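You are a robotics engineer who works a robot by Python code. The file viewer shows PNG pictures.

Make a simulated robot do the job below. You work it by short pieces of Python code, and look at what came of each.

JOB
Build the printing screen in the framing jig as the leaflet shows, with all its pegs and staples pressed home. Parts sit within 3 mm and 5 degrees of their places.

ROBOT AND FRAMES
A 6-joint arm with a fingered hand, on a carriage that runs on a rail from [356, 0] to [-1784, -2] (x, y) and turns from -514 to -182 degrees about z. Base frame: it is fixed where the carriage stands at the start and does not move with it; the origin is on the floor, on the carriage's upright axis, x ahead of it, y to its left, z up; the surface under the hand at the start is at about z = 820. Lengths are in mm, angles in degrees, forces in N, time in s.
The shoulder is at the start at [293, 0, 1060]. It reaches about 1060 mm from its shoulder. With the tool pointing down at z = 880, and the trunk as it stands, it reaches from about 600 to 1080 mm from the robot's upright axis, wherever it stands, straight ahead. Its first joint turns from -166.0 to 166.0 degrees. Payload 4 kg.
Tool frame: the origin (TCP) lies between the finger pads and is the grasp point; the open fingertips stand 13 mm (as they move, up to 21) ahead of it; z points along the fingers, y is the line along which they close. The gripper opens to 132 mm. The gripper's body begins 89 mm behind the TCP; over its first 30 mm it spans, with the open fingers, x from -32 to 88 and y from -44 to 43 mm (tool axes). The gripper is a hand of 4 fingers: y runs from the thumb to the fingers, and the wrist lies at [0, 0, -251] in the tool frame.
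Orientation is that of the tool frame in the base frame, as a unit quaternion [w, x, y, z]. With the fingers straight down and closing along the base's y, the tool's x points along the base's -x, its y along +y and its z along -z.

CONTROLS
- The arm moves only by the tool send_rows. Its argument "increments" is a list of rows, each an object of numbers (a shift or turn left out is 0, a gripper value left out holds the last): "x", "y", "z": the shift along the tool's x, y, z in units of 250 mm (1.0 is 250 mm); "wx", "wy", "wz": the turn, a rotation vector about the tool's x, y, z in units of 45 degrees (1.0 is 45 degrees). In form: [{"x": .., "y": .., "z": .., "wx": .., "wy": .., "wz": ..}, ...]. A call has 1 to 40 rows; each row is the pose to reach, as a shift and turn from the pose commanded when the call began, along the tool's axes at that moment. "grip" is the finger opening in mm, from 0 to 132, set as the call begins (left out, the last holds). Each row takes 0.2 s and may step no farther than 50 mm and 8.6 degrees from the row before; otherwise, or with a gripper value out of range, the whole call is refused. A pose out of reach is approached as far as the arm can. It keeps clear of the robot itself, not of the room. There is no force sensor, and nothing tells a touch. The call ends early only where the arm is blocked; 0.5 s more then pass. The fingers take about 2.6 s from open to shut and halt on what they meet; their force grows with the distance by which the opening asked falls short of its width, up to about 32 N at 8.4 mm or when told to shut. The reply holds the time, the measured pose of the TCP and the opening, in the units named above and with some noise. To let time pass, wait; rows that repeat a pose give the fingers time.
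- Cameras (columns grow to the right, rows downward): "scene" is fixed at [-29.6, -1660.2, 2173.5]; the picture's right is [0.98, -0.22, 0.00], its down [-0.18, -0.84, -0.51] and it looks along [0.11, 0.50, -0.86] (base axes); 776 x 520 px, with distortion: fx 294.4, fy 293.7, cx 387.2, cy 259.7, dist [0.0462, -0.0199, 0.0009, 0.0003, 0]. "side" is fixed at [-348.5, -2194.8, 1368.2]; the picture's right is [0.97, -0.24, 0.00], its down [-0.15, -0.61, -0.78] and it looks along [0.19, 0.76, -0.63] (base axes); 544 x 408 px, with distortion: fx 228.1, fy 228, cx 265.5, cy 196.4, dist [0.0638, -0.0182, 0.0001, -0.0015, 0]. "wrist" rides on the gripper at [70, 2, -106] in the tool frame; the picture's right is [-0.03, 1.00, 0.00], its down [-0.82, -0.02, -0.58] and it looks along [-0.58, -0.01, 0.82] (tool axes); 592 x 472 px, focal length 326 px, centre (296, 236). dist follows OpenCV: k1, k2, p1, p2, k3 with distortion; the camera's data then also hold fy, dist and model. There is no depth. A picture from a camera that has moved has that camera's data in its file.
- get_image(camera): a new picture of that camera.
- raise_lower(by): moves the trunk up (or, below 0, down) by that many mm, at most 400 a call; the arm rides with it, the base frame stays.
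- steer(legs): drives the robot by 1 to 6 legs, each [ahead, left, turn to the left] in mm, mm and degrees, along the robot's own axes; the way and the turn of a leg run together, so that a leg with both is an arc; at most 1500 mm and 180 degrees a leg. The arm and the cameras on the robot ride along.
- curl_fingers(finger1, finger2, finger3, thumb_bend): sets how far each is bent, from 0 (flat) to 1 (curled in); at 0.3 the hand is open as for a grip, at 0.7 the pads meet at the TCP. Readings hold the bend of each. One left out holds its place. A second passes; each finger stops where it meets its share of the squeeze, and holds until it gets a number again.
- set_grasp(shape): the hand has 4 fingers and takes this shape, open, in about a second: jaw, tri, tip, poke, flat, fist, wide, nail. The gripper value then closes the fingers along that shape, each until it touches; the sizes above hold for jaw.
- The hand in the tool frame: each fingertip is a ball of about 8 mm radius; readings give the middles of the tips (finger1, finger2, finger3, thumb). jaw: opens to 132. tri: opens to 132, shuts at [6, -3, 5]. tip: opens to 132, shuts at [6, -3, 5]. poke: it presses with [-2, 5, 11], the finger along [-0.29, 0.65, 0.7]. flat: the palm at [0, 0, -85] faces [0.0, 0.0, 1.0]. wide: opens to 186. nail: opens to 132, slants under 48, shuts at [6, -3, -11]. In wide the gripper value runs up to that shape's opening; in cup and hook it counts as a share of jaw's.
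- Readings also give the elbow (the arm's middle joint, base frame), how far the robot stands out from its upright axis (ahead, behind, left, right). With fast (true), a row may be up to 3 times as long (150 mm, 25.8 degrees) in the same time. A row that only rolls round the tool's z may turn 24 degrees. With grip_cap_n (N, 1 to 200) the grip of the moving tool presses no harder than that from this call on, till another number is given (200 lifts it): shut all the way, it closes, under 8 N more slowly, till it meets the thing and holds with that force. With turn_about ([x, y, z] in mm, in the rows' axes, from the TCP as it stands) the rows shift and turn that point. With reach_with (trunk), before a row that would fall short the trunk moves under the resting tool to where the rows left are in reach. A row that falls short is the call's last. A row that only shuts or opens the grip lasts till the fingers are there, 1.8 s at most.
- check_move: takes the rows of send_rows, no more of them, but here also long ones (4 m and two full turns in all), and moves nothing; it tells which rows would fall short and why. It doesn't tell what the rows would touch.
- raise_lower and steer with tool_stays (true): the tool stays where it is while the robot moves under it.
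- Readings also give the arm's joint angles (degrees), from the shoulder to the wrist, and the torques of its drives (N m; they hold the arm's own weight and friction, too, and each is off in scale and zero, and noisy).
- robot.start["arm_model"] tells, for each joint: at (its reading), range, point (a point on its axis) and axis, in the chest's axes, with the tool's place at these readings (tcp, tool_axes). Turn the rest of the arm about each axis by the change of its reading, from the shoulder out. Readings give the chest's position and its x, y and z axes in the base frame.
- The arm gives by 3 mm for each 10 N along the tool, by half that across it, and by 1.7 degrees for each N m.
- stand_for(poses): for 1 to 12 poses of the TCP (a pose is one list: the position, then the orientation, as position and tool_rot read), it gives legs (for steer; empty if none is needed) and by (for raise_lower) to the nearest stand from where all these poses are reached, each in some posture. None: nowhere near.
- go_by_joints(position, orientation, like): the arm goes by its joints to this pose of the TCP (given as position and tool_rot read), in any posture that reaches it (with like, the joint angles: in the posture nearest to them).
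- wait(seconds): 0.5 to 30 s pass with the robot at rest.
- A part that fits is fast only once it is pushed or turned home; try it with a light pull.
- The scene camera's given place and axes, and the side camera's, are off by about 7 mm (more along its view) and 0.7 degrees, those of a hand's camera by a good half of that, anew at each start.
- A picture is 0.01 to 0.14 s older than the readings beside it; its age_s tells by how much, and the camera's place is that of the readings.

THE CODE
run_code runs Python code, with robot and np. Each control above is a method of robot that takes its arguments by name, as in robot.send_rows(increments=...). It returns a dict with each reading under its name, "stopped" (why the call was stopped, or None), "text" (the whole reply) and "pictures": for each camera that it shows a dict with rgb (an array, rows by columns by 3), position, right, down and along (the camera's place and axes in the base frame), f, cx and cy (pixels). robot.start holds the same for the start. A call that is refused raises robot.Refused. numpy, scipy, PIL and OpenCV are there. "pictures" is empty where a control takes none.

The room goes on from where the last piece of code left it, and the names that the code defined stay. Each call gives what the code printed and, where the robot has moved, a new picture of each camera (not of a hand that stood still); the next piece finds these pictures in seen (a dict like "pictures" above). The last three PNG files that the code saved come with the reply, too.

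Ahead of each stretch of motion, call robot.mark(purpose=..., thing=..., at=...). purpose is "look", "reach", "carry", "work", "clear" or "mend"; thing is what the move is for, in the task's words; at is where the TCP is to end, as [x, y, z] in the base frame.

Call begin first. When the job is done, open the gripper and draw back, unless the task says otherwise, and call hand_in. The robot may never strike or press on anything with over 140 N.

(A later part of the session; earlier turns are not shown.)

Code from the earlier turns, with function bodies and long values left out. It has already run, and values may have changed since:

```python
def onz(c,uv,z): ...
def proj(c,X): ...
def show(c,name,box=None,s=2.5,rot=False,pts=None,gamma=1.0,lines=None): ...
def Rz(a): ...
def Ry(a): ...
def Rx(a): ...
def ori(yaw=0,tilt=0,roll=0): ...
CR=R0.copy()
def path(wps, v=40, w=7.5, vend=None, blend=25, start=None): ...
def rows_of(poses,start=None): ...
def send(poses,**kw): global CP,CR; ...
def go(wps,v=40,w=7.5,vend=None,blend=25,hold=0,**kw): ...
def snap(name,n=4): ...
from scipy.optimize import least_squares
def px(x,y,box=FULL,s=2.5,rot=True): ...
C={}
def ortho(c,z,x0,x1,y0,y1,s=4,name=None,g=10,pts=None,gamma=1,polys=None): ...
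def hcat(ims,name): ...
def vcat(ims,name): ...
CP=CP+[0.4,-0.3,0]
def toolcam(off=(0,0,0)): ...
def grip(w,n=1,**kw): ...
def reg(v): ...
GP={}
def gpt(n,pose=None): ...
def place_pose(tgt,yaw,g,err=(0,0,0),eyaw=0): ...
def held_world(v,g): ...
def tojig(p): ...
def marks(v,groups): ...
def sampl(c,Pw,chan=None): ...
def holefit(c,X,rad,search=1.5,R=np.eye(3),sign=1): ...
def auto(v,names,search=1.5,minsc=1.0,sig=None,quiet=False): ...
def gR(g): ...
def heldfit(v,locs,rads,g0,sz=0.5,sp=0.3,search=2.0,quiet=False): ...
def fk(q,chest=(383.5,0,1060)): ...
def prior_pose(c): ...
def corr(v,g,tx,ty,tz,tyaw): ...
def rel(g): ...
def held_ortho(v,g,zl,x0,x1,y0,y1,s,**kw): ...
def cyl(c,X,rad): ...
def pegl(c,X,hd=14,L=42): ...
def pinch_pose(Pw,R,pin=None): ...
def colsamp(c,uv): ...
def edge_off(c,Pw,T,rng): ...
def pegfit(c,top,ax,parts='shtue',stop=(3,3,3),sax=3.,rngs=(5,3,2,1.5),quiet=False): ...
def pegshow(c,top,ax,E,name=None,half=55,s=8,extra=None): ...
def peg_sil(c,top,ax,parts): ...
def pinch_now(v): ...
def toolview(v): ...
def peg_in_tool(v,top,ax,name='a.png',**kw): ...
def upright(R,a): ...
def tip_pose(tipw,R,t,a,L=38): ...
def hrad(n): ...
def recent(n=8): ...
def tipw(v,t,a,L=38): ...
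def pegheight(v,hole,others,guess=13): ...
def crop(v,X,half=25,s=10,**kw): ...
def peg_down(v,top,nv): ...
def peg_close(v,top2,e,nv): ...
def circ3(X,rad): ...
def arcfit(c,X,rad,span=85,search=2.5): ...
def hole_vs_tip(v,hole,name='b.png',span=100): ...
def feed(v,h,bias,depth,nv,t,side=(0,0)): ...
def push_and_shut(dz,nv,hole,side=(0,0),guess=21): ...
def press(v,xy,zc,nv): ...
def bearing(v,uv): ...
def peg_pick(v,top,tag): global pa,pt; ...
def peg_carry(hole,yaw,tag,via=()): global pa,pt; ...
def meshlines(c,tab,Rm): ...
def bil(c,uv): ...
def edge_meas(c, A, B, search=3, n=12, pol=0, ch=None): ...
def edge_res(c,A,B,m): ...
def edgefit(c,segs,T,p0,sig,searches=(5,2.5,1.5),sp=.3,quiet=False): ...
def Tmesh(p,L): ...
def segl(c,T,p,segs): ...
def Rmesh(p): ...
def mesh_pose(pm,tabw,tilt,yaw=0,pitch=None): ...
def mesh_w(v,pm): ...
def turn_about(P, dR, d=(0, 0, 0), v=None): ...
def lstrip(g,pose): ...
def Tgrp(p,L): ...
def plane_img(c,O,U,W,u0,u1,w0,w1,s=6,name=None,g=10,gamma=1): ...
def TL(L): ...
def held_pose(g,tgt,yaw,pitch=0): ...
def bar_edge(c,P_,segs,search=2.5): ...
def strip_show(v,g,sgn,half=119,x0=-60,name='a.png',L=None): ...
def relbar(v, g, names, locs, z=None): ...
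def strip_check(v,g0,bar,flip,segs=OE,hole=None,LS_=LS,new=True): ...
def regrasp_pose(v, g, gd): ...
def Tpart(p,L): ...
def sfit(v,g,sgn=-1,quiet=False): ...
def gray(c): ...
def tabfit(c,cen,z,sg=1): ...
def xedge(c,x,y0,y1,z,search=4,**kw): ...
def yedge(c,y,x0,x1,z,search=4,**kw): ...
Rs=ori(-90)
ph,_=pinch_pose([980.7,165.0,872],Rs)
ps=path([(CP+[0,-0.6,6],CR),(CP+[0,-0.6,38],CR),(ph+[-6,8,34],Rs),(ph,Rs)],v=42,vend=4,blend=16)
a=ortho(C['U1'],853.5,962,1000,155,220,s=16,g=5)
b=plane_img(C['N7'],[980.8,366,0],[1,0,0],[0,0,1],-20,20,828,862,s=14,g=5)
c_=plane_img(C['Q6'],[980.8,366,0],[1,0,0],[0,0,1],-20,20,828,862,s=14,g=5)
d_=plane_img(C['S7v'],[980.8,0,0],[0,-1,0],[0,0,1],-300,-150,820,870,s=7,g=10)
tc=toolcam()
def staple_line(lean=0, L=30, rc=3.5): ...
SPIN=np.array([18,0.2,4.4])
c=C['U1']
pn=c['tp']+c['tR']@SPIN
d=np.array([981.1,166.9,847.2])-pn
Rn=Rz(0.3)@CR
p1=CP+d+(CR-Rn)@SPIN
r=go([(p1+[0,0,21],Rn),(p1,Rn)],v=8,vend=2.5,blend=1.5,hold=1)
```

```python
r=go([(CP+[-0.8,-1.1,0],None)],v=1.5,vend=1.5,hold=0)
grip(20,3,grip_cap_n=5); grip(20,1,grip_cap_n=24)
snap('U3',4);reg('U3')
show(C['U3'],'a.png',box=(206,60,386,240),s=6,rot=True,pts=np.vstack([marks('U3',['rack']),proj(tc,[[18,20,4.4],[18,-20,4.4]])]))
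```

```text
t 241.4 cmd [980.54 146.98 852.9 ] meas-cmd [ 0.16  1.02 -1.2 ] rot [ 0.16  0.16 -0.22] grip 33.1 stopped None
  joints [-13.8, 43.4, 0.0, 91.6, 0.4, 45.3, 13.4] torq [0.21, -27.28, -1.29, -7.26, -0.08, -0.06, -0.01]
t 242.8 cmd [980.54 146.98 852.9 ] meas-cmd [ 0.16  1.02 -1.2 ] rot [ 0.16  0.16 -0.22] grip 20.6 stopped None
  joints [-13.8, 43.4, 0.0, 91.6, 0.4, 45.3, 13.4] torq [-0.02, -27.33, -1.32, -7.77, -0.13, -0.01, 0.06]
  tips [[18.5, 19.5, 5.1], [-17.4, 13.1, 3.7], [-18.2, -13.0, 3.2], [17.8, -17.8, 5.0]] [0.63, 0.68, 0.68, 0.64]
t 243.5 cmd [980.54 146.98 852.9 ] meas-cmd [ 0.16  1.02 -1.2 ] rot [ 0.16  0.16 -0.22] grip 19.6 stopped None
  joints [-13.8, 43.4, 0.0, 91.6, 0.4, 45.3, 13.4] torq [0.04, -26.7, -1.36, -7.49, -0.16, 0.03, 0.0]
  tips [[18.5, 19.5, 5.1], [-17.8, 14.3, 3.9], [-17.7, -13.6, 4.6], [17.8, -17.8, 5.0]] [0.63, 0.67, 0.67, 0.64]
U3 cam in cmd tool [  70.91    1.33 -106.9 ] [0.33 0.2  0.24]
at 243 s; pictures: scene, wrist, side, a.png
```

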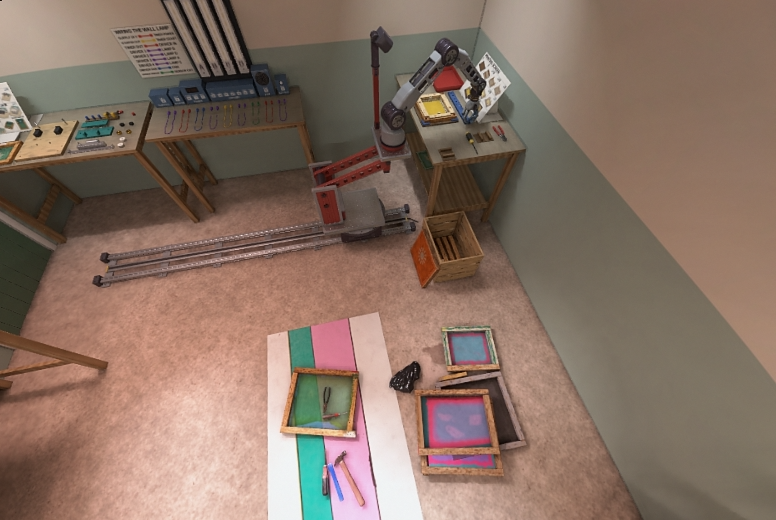

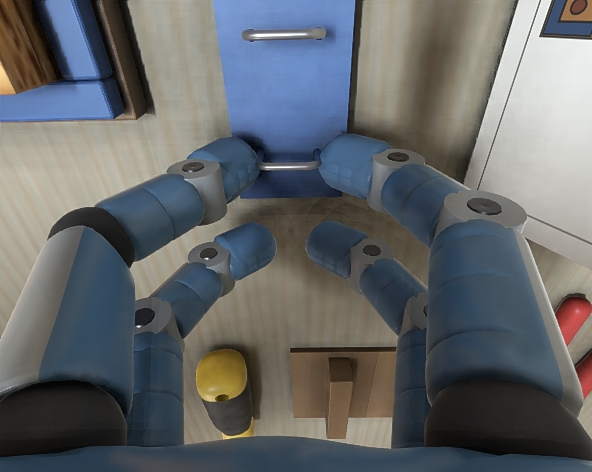

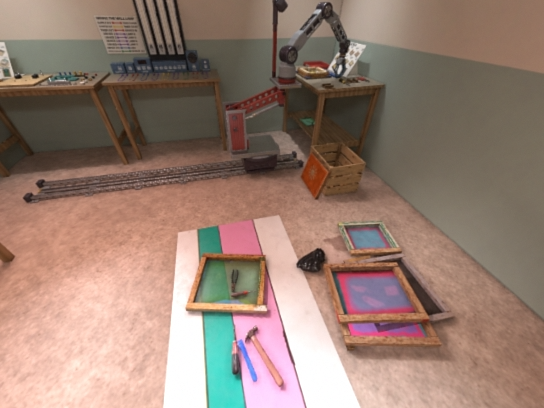

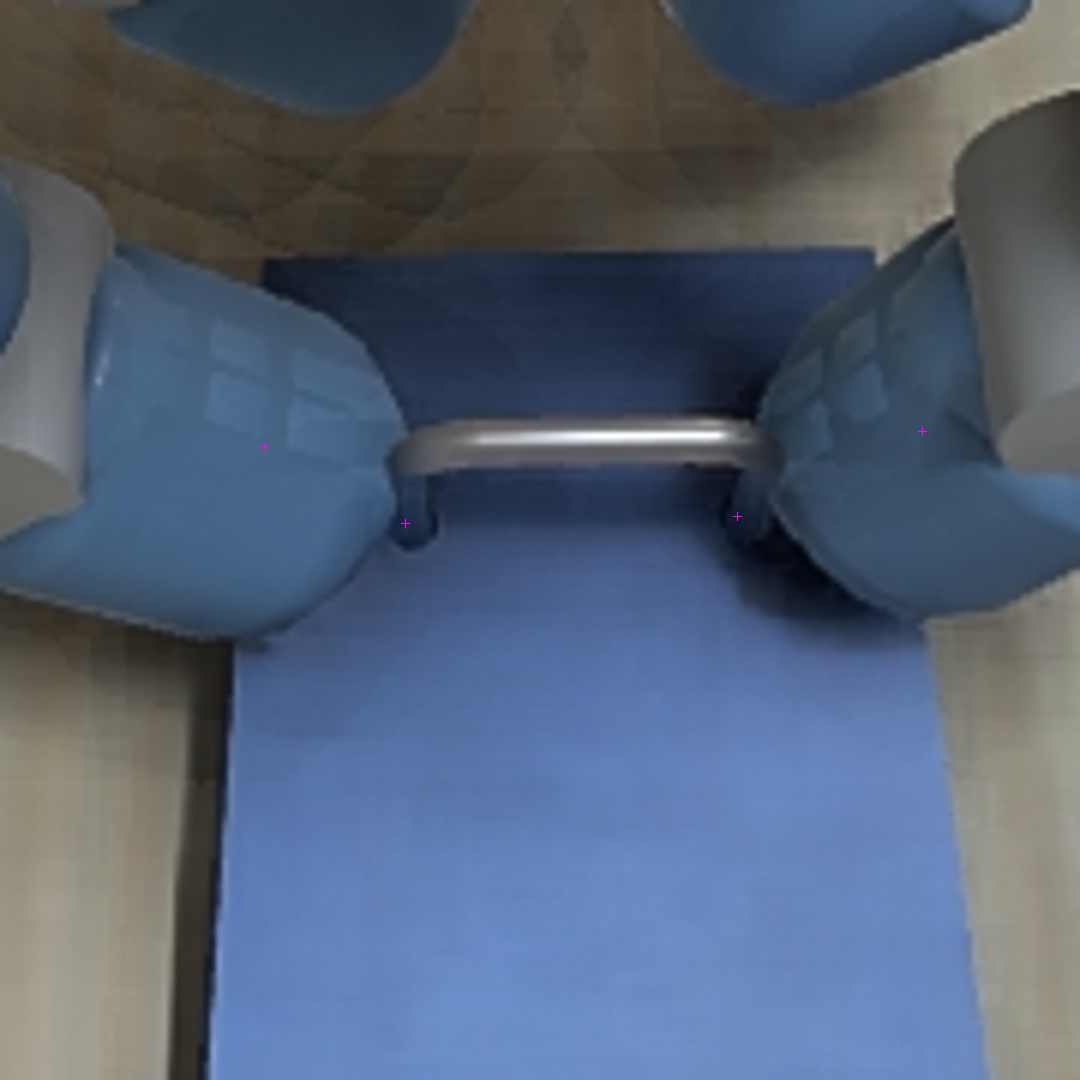

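```python
robot.mark(purpose='carry',thing='staple',at=[785,193,886])
r=go([(CP+[0,0.6,14],None),(CP+[0,0.6,34],None)],v=8,vend=7,blend=3); print(r['fingertips'])
snap('U4',4);reg('U4')
show(C['U4'],'a.png',box=(226,90,366,210),s=8,rot=True)
```

```text
t 245.0 cmd [980.54 147.58 886.9 ] meas-cmd [-0.54  1.22 -0.8 ] rot [ 0.16  0.16 -0.22] grip 20.6 stopped None
  joints [-13.9, 40.5, 0.0, 90.9, 0.4, 48.8, 13.5] torq [0.18, -26.02, -1.28, -7.89, -0.13, -0.01, 0.03]
[[18.1, 20.0, 5.6], [-17.7, 16.4, 5.0], [-18.1, -16.2, 5.1], [17.8, -17.8, 5.0]]
U4 cam in cmd tool [  70.91    1.43 -106.1 ] [0.29 0.38 0.12]
at 245 s; pictures: scene, wrist, side, a.png
```

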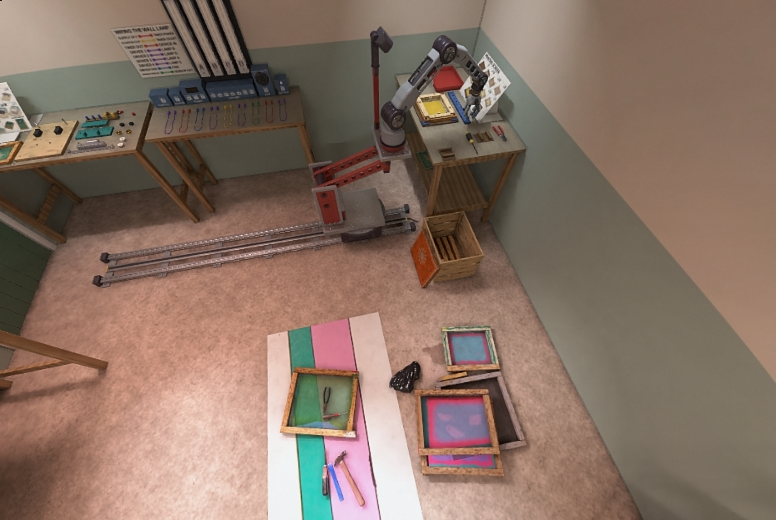

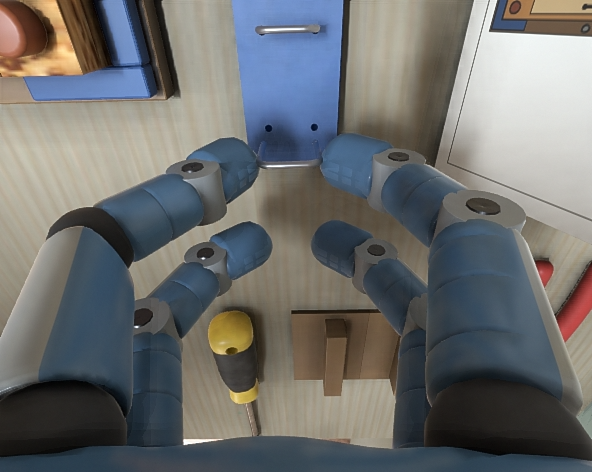

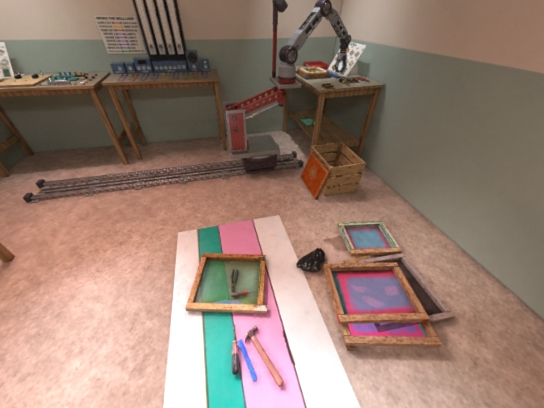

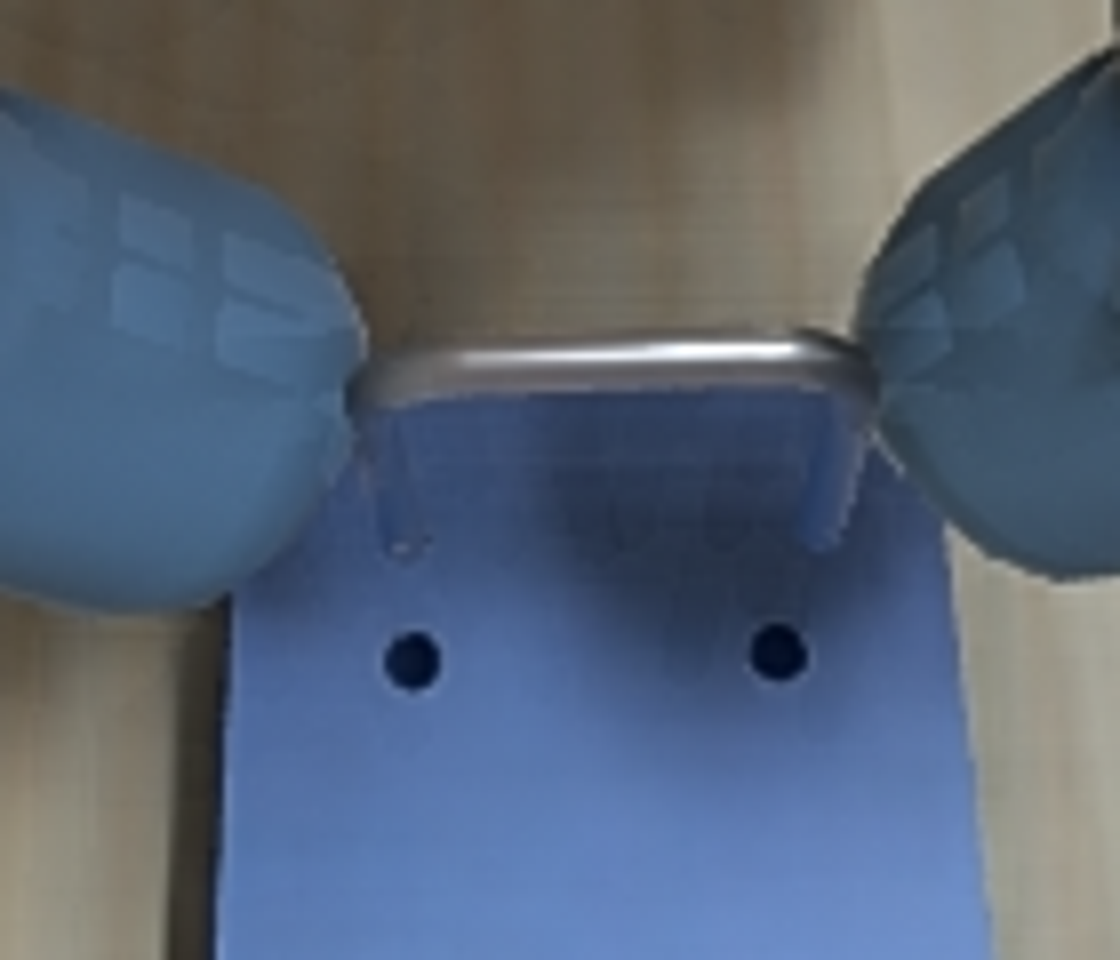

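```python
Rs=ori(-90)
ph,_=pinch_pose([785.2,211.8-1.5-1.2,902],Rs)
ps=path([(CP+[-12,3,26],Rs),(ph+[8,-2,6],Rs),(ph,Rs)],v=32,vend=4,blend=10)
print(robot.check_move(increments=rows_of(ps))['text'])
r=send(ps+[ps[-1]]); print(r['fingertips'])
snap('U5',6);reg('U5')
show(C['U5'],'a.png',box=(226,90,366,210),s=8,rot=True)
show(C['U5'],'b.png',s=2.2,rot=True)
```

```text
every row is in reach
fingertips at the last pose, as now bent (base frame): [[805.0, 210.0, 901.0], [801.0, 174.0, 901.0], [769.0, 174.0, 901.0], [767.0, 210.0, 901.0]]
t 247.1 cmd [785.2 191.1 906.5] meas-cmd [0.5 1.4 0.1] rot [0.16 0.16 0.08] grip 19.0 stopped None
  joints [-25.5, 21.5, 0.0, 122.7, 0.5, 35.9, 25.0] torq [0.49, -18.19, -1.21, -6.96, -0.1, 0.09, 0.04]
[[18.0, 18.8, 5.0], [-18.3, 14.7, 5.3], [-18.0, -13.8, 4.2], [17.8, -17.8, 5.0]]
U5 cam in cmd tool [  71.5    1.6 -107. ] [ 0.3   0.21 -0.1 ]
at 247 s; pictures: scene, wrist, side, a.png, b.png
```

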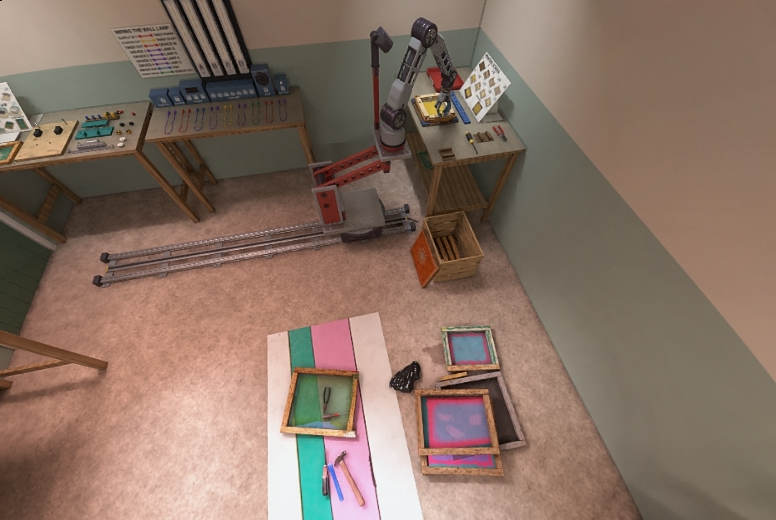

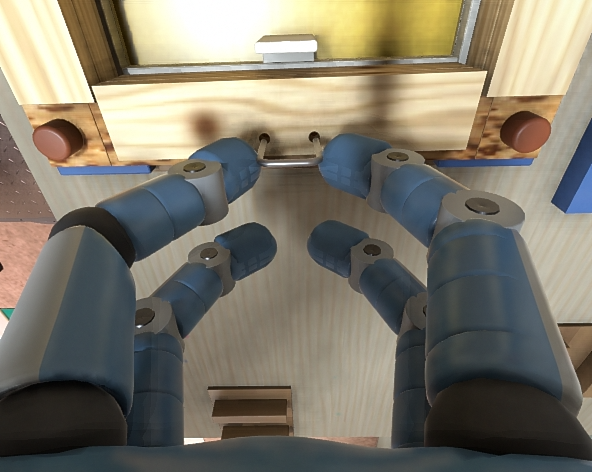

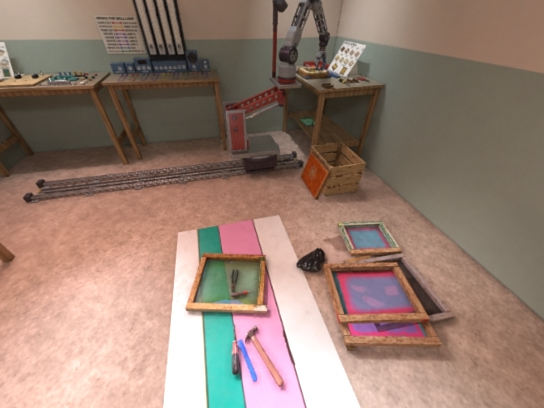

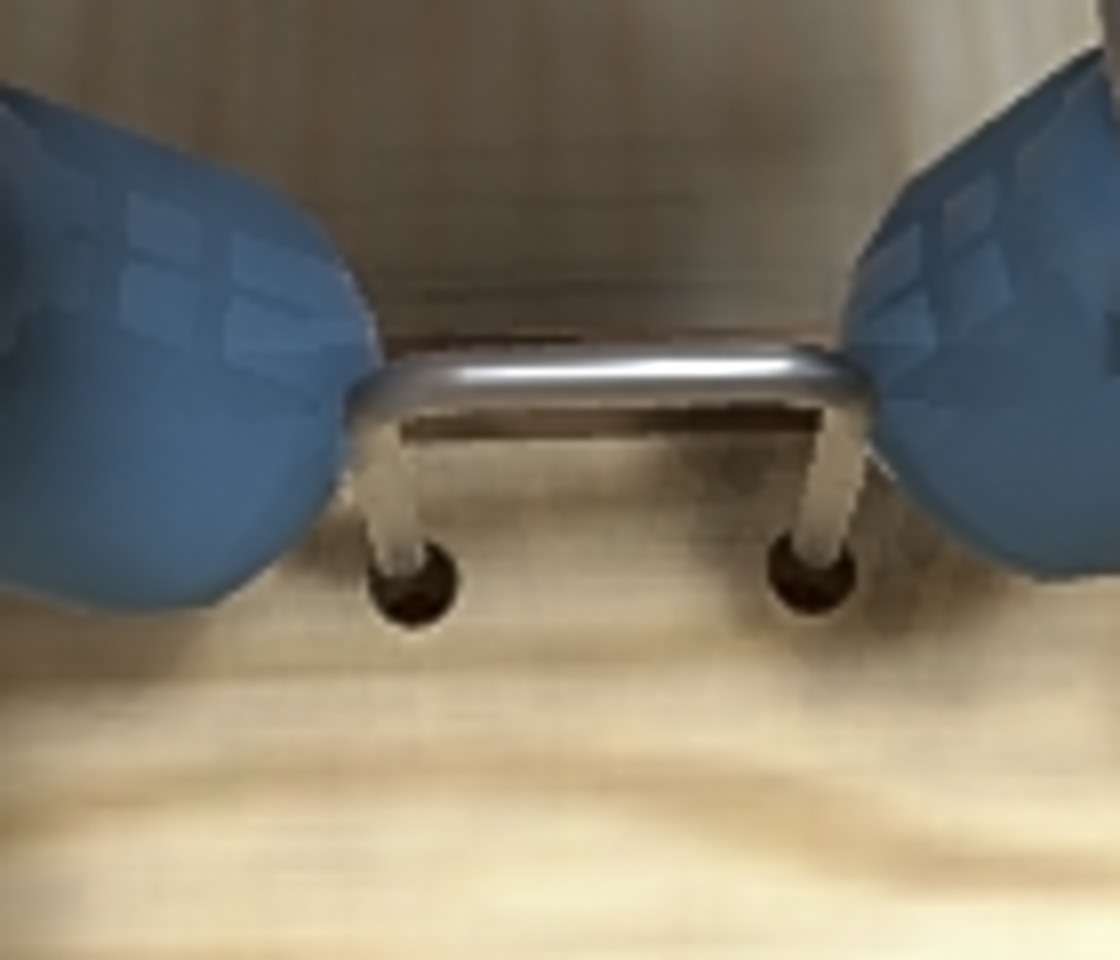

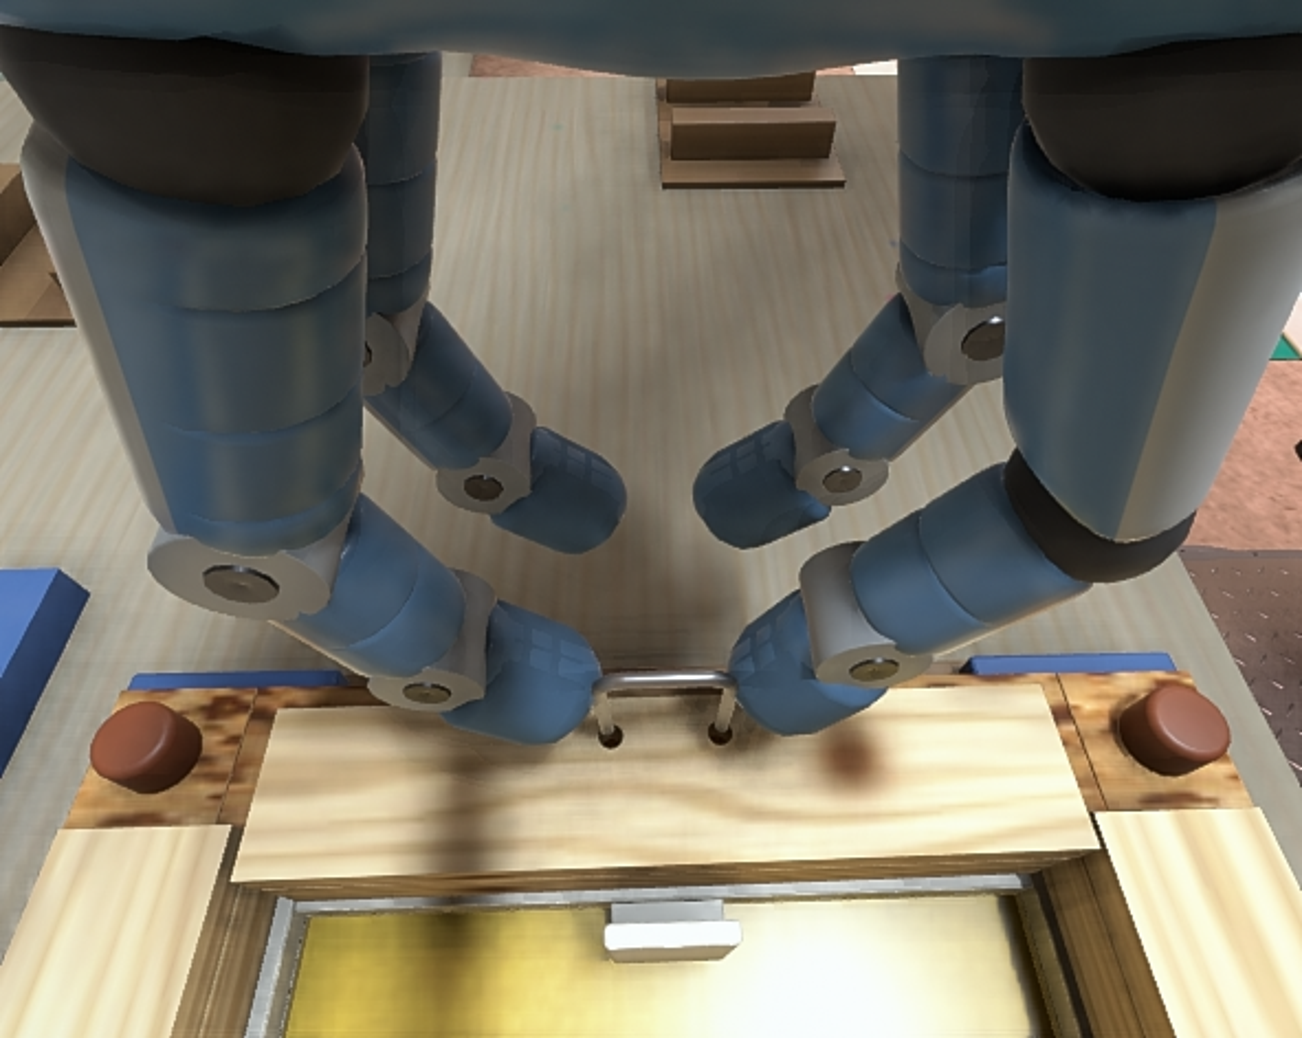

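```python
BOX=(226,90,366,210)
def pxs(x,y): return px(x,y,BOX,8)
# staple pose p=[x,y,z of crown centre (tool), yaw, lean(about crown axis), tip(in plane), L]
def Rst(p): return Rz(p[3])@Ry(p[4])@Rx(p[5])
def Tst(p,L): return p[:3]+np.array(L,float)@Rst(p).T     # staple axes = tool axes (z down the legs)
def st_line(L,rc=3.6):
    t=np.linspace(0,np.pi/2,7)
    half=np.vstack([[[0,0,0]],np.c_[0*t,11-rc+rc*np.sin(t),rc-rc*np.cos(t)],[[0,11,L]]])
    return np.vstack([half[::-1]*[1,-1,1],half])
def sil(c,A,B,r,side):
    A=np.array(A,float);B=np.array(B,float); n=np.cross(B-A,(A+B)/2-c['position']); n/=np.linalg.norm(n)
    return A+side*r*n,B+side*r*n
def st_outline(c,p,L,r=1.22):
    P=Tst(p,st_line(L)); out=[]
    for sd in (1,-1):
        T=np.gradient(P,axis=0); n=np.cross(T,P-c['position']); n/=np.linalg.norm(n,axis=1,keepdims=True); out.append(proj(c,P+sd*r*n))
    t=np.linspace(0,2*np.pi,20)
    for e in (P[0],P[-1]): out.append(proj(c,e+r*(np.outer(np.cos(t),c['right'])+np.outer(np.sin(t),c['down']))))
    return out
def st_manual(tipL,tipR,crL,crR,endL,endR,L=None):
    tc=toolcam(); U=[pxs(*q) for q in (tipL,tipR,crL,crR,endL,endR)]
    def f(q):
        LL=q[6] if L is None else L
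        r=list((proj(tc,Tst(q,[(0,11,LL),(0,-11,LL)]))-U[:2]).ravel()/.25)
        r+=[edge_res(tc,*Tst(q,[(0,-7,0),(0,7,0)]),(u,))/.2 for u in U[2:4]]
        e=proj(tc,Tst(q,[(0,12.2,3.6),(0,-12.2,3.6)])); r+=[(e[0,0]-U[4][0])/.25,(e[1,0]-U[5][0])/.25]
        return np.r_[r,(q[2]+1.6)/1.0,(q[6]-27)/3,q[5]/1.5]
    s=least_squares(f,np.r_[19,0,-1.6,0,0,0,27.]); print('staple',s.x,np.round(s.fun,1)); return s.x
ps5=st_manual((399,557),(817,548),(500,382),(740,375),(347,410),(880,395))
tv=toolview('U5'); show(tv,'a.png',box=BOX,s=8,rot=True,lines=st_outline(tv,ps5,ps5[6]))
tips=Tst(ps5,[(0,11,ps5[6]),(0,-11,ps5[6])]); print('tips in tool',tips)
c=C['U5']; print('tips world',c['tp']+tips@c['tR'].T,'crown',c['tp']+c['tR']@ps5[:3])
print('holes',[onz(c,pxs(*q),870.7) for q in [(413,583),(812,572)]])
```

```text
staple [20.76  0.94  1.62  0.09 -3.05  0.3  26.41] [-0.1 -0.3  0.1  0.3 -0.4  0.3  1.4 -1.4  3.2 -0.2  0.2]
tips in tool [[ 19.33  11.8   28.04]
 [ 19.37 -10.2   27.92]]
tips world [[796.68 212.14 878.91]
 [774.68 212.14 879.12]] crown [785.93 213.45 905.39]
holes [array([796.31, 210.76, 870.7 ]), array([774.11, 210.63, 870.7 ])]
at 247 s; pictures: a.png
```

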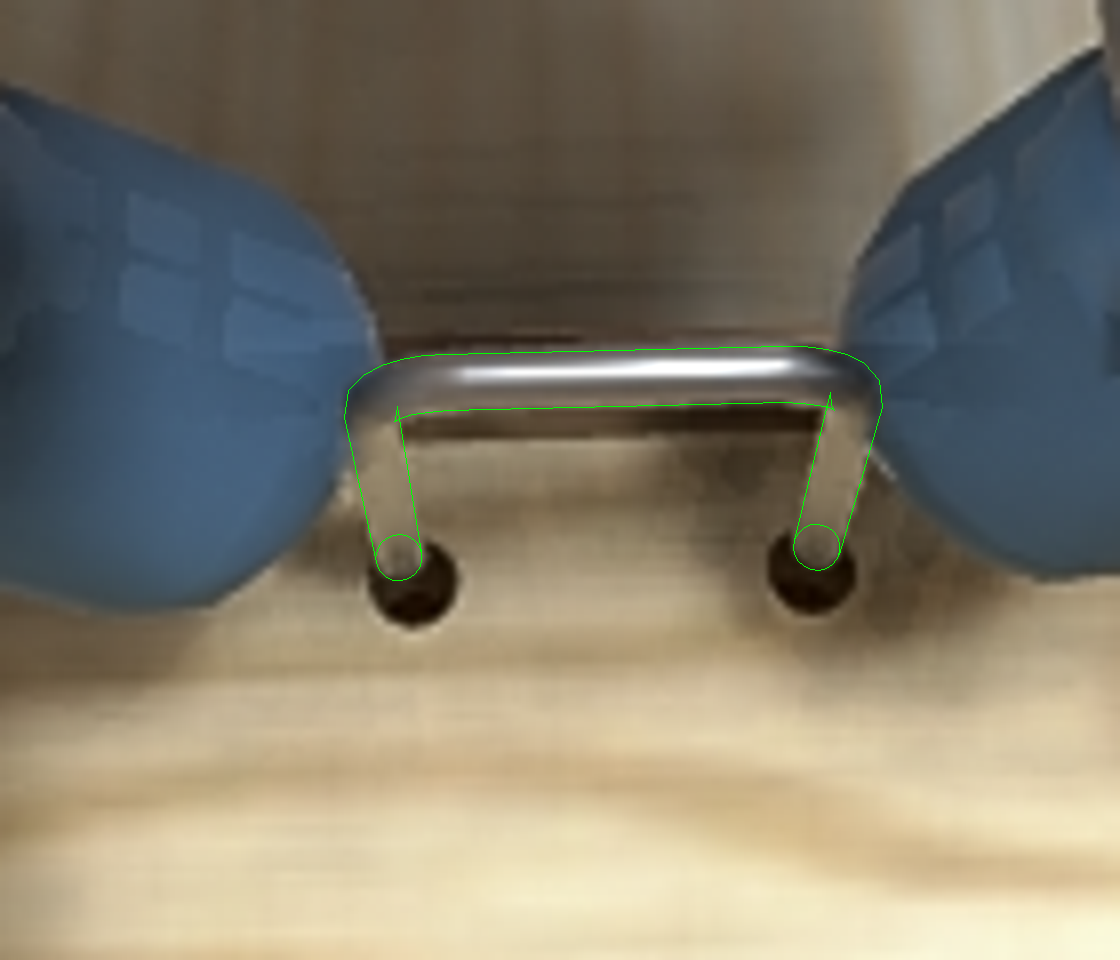

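```python
tipc=(c['tp']+tips@c['tR'].T).mean(0)
p1,R1=turn_about(tipc,Rz(0.3)@Rx(4.0),(0,-1.7,-5.6),'U5')
r=go([(p1,R1)],v=3,w=1.6,vend=2.5,hold=0); print(r['fingertips'])
snap('U6',3);reg('U6')
show(C['U6'],'a.png',box=BOX,s=8,rot=True)
c=C['U6']; print('tips world (if unmoved)',c['tp']+tips@c['tR'].T)
```

```text
t 248.2 cmd [785.31 187.5  899.47] meas-cmd [ 0.89  0.3  -0.67] rot [-0.03  0.08 -0.14] grip 18.4 stopped None
  joints [-23.1, 21.5, 0.0, 124.5, 6.8, 32.6, 17.3] torq [0.1, -17.58, -1.19, -6.39, -0.06, -0.1, -0.01]
[[18.3, 19.3, 6.5], [-18.3, 15.8, 5.1], [-17.8, -15.8, 4.5], [18.1, -17.9, 6.0]]
U6 cam in cmd tool [  71.24    2.12 -105.71] [-0.01  0.04  0.27]
tips world (if unmoved) [[797.32 209.69 872.62]
 [775.32 209.68 872.75]]
at 248 s; pictures: scene, wrist, side, a.png
```

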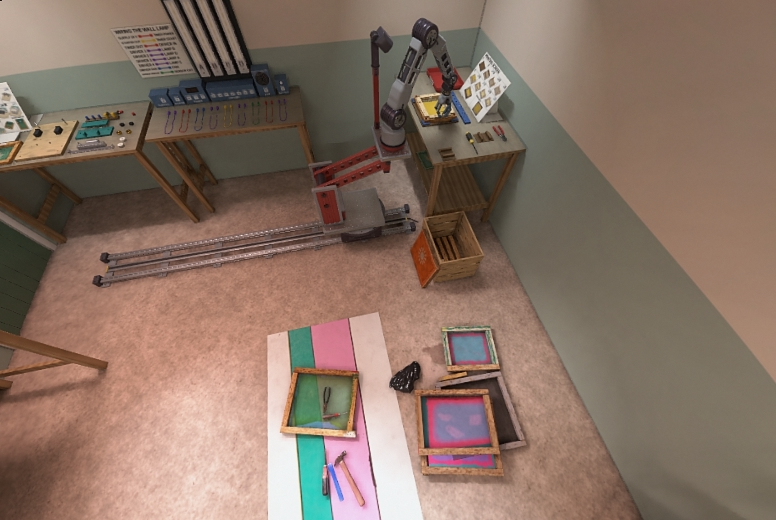

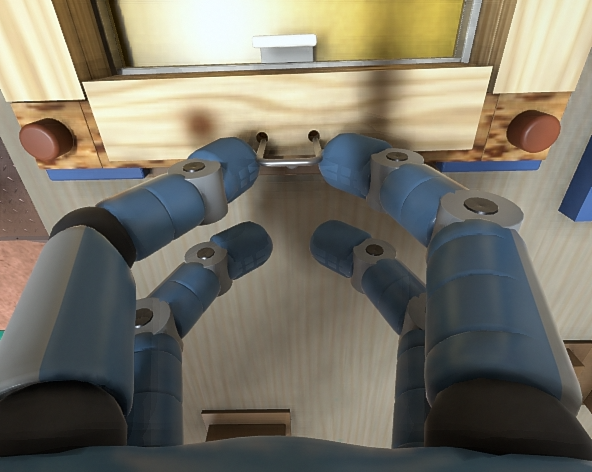

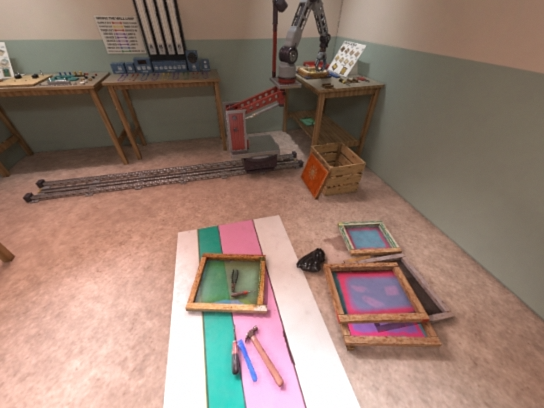

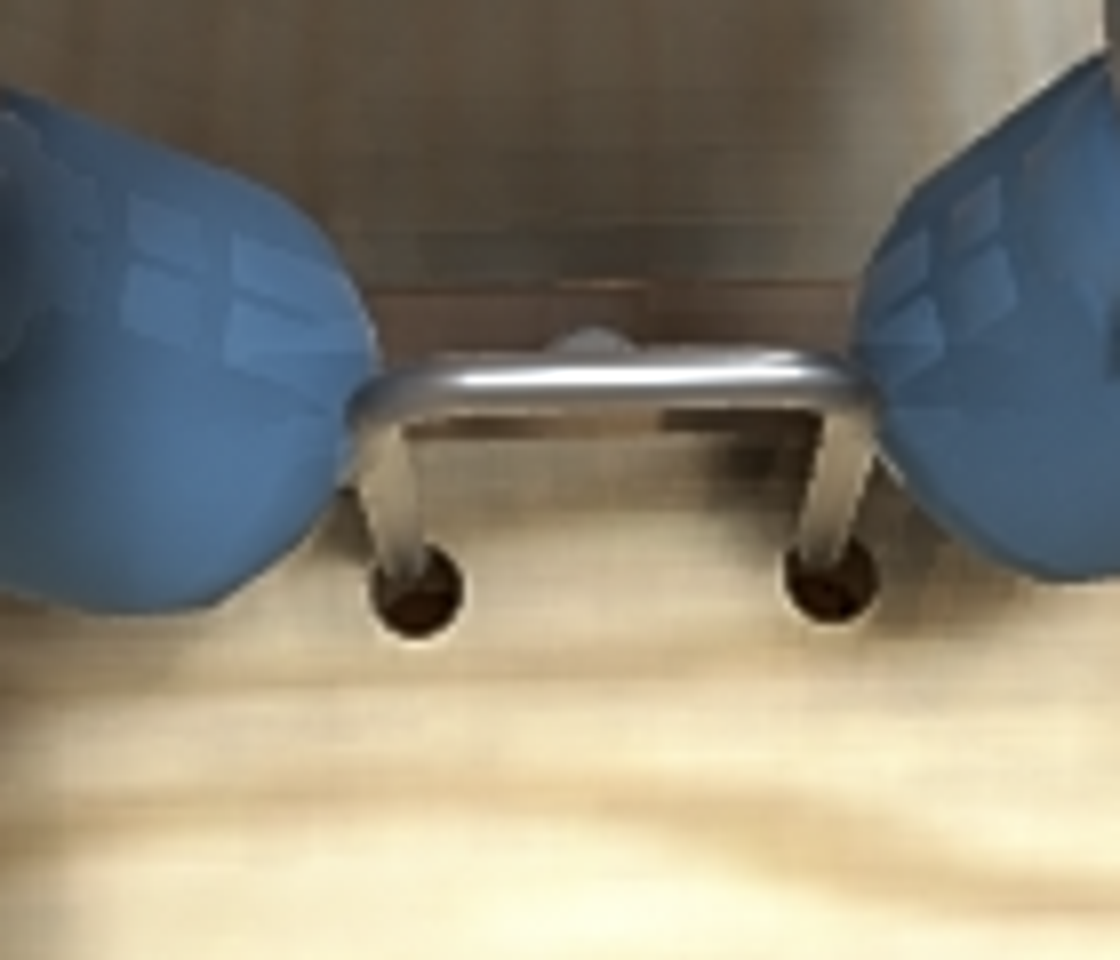

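```python
ps6=st_manual((403,557),(820,548),(500,386),(740,379),(345,410),(885,395))
print('holes',[onz(c,pxs(*q),870.7) for q in [(417,592),(831,577)]],'tips',c['tp']+Tst(ps6,[(0,11,ps6[6]),(0,-11,ps6[6])])@c['tR'].T)
p0=CP.copy()
r=go([(p0+[-0.3,0.8,-0.6],None),(p0+[-0.3,0.7,-6],None),(p0+[-0.3,0.6,-13.0],None)],v=2.5,vend=2,blend=.5,hold=0); print(r['fingertips'])
snap('U7',3);reg('U7')
show(C['U7'],'a.png',box=BOX,s=8,rot=True)
```

```text
staple [21.35  0.94  0.65  0.2  -4.28  0.66 27.61] [ 0.1 -0.3  0.   0.3 -0.4  0.3  0.9 -0.9  2.3  0.2  0.4]
holes [array([796.46, 211.  , 870.7 ]), array([774.47, 210.71, 870.7 ])] tips [[797.14 209.61 872.34]
 [775.14 209.65 872.61]]
t 249.9 cmd [785.01 188.1  886.47] meas-cmd [ 0.59  0.   -0.57] rot [-0.03  0.08 -0.14] grip 20.6 stopped None
  joints [-23.1, 23.0, 0.0, 124.9, 7.2, 30.7, 16.9] torq [-0.66, -18.09, -0.96, -5.71, -0.04, -0.02, -0.03]
[[18.3, 19.3, 6.5], [-17.9, 18.4, 5.8], [-17.7, -17.7, 5.1], [18.7, -18.6, 5.4]]
U7 cam in cmd tool [  69.71    2.41 -106.82] [ 0.03 -0.09  0.18]
at 250 s; pictures: scene, wrist, side, a.png
```

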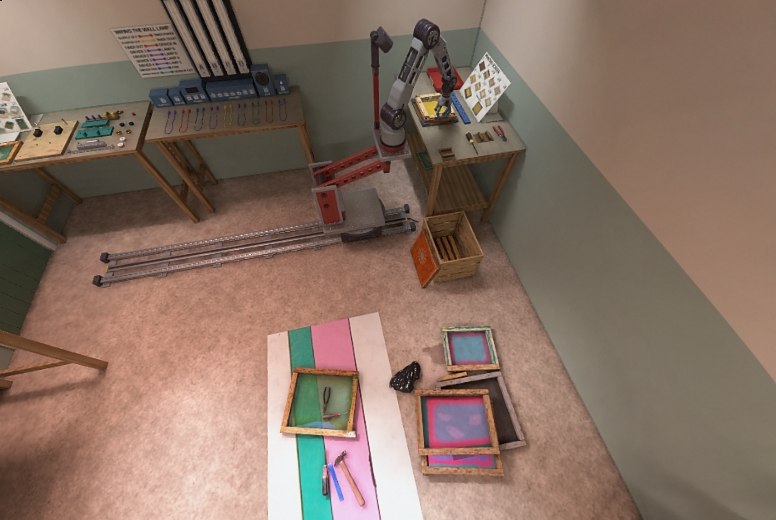

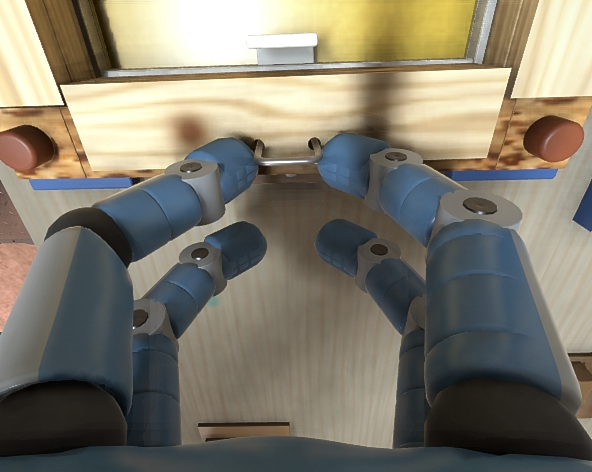

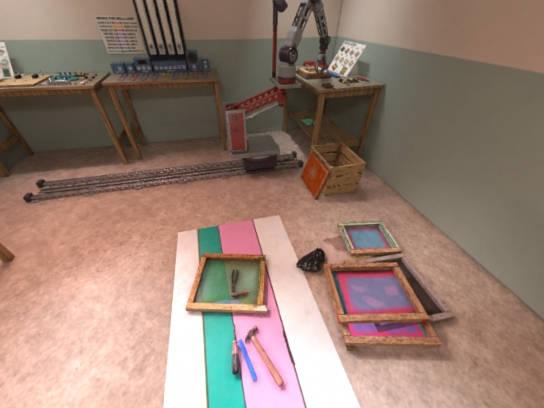

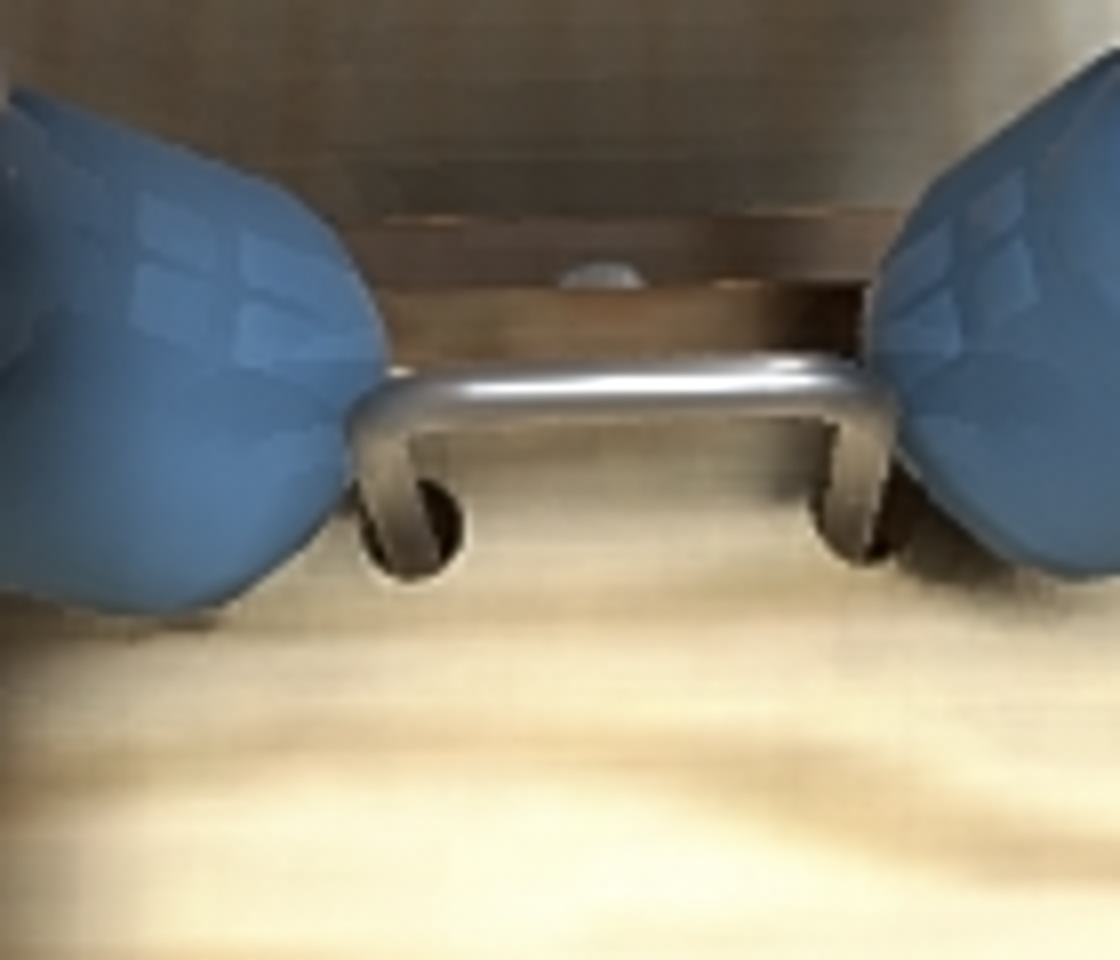

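```python
robot.mark(purpose='work',thing='staple',at=[785.3,192,880])
r=send([(CP+[0,0,-0.8],CR)],); 
grip(32,2)
snap('U8',4);reg('U8')
show(C['U8'],'a.png',box=BOX,s=8,rot=True)
print(C['U8']['tp']+C['U8']['tR']@SPIN)
```

```text
t 250.2 cmd [785.01 188.1  885.67] meas-cmd [0.59 0.   0.23] rot [-0.03  0.08 -0.14] grip 20.2 stopped None
  joints [-23.1, 23.0, 0.0, 124.9, 7.2, 30.7, 16.9] torq [-0.13, -18.4, -1.11, -5.66, -0.08, 0.06, 0.08]
t 251.2 cmd [785.01 188.1  885.67] meas-cmd [0.49 0.1  0.13] rot [-0.11 -0.17 -0.22] grip 31.9 stopped None
  joints [-23.1, 23.0, 0.0, 124.9, 7.1, 30.7, 16.9] torq [0.28, -18.58, -1.17, -6.44, -0.12, -0.01, 0.0]
  tips [[18.0, 23.9, 4.5], [-18.2, 24.0, 6.6], [-18.1, -24.9, 5.2], [17.9, -23.9, 5.4]] [0.6, 0.6, 0.6, 0.6]
U8 cam in cmd tool [  69.96    2.21 -107.51] [ 0.05 -0.11  0.15]
[785.58 206.46 883.38]
at 251 s; pictures: scene, wrist, side, a.png
```

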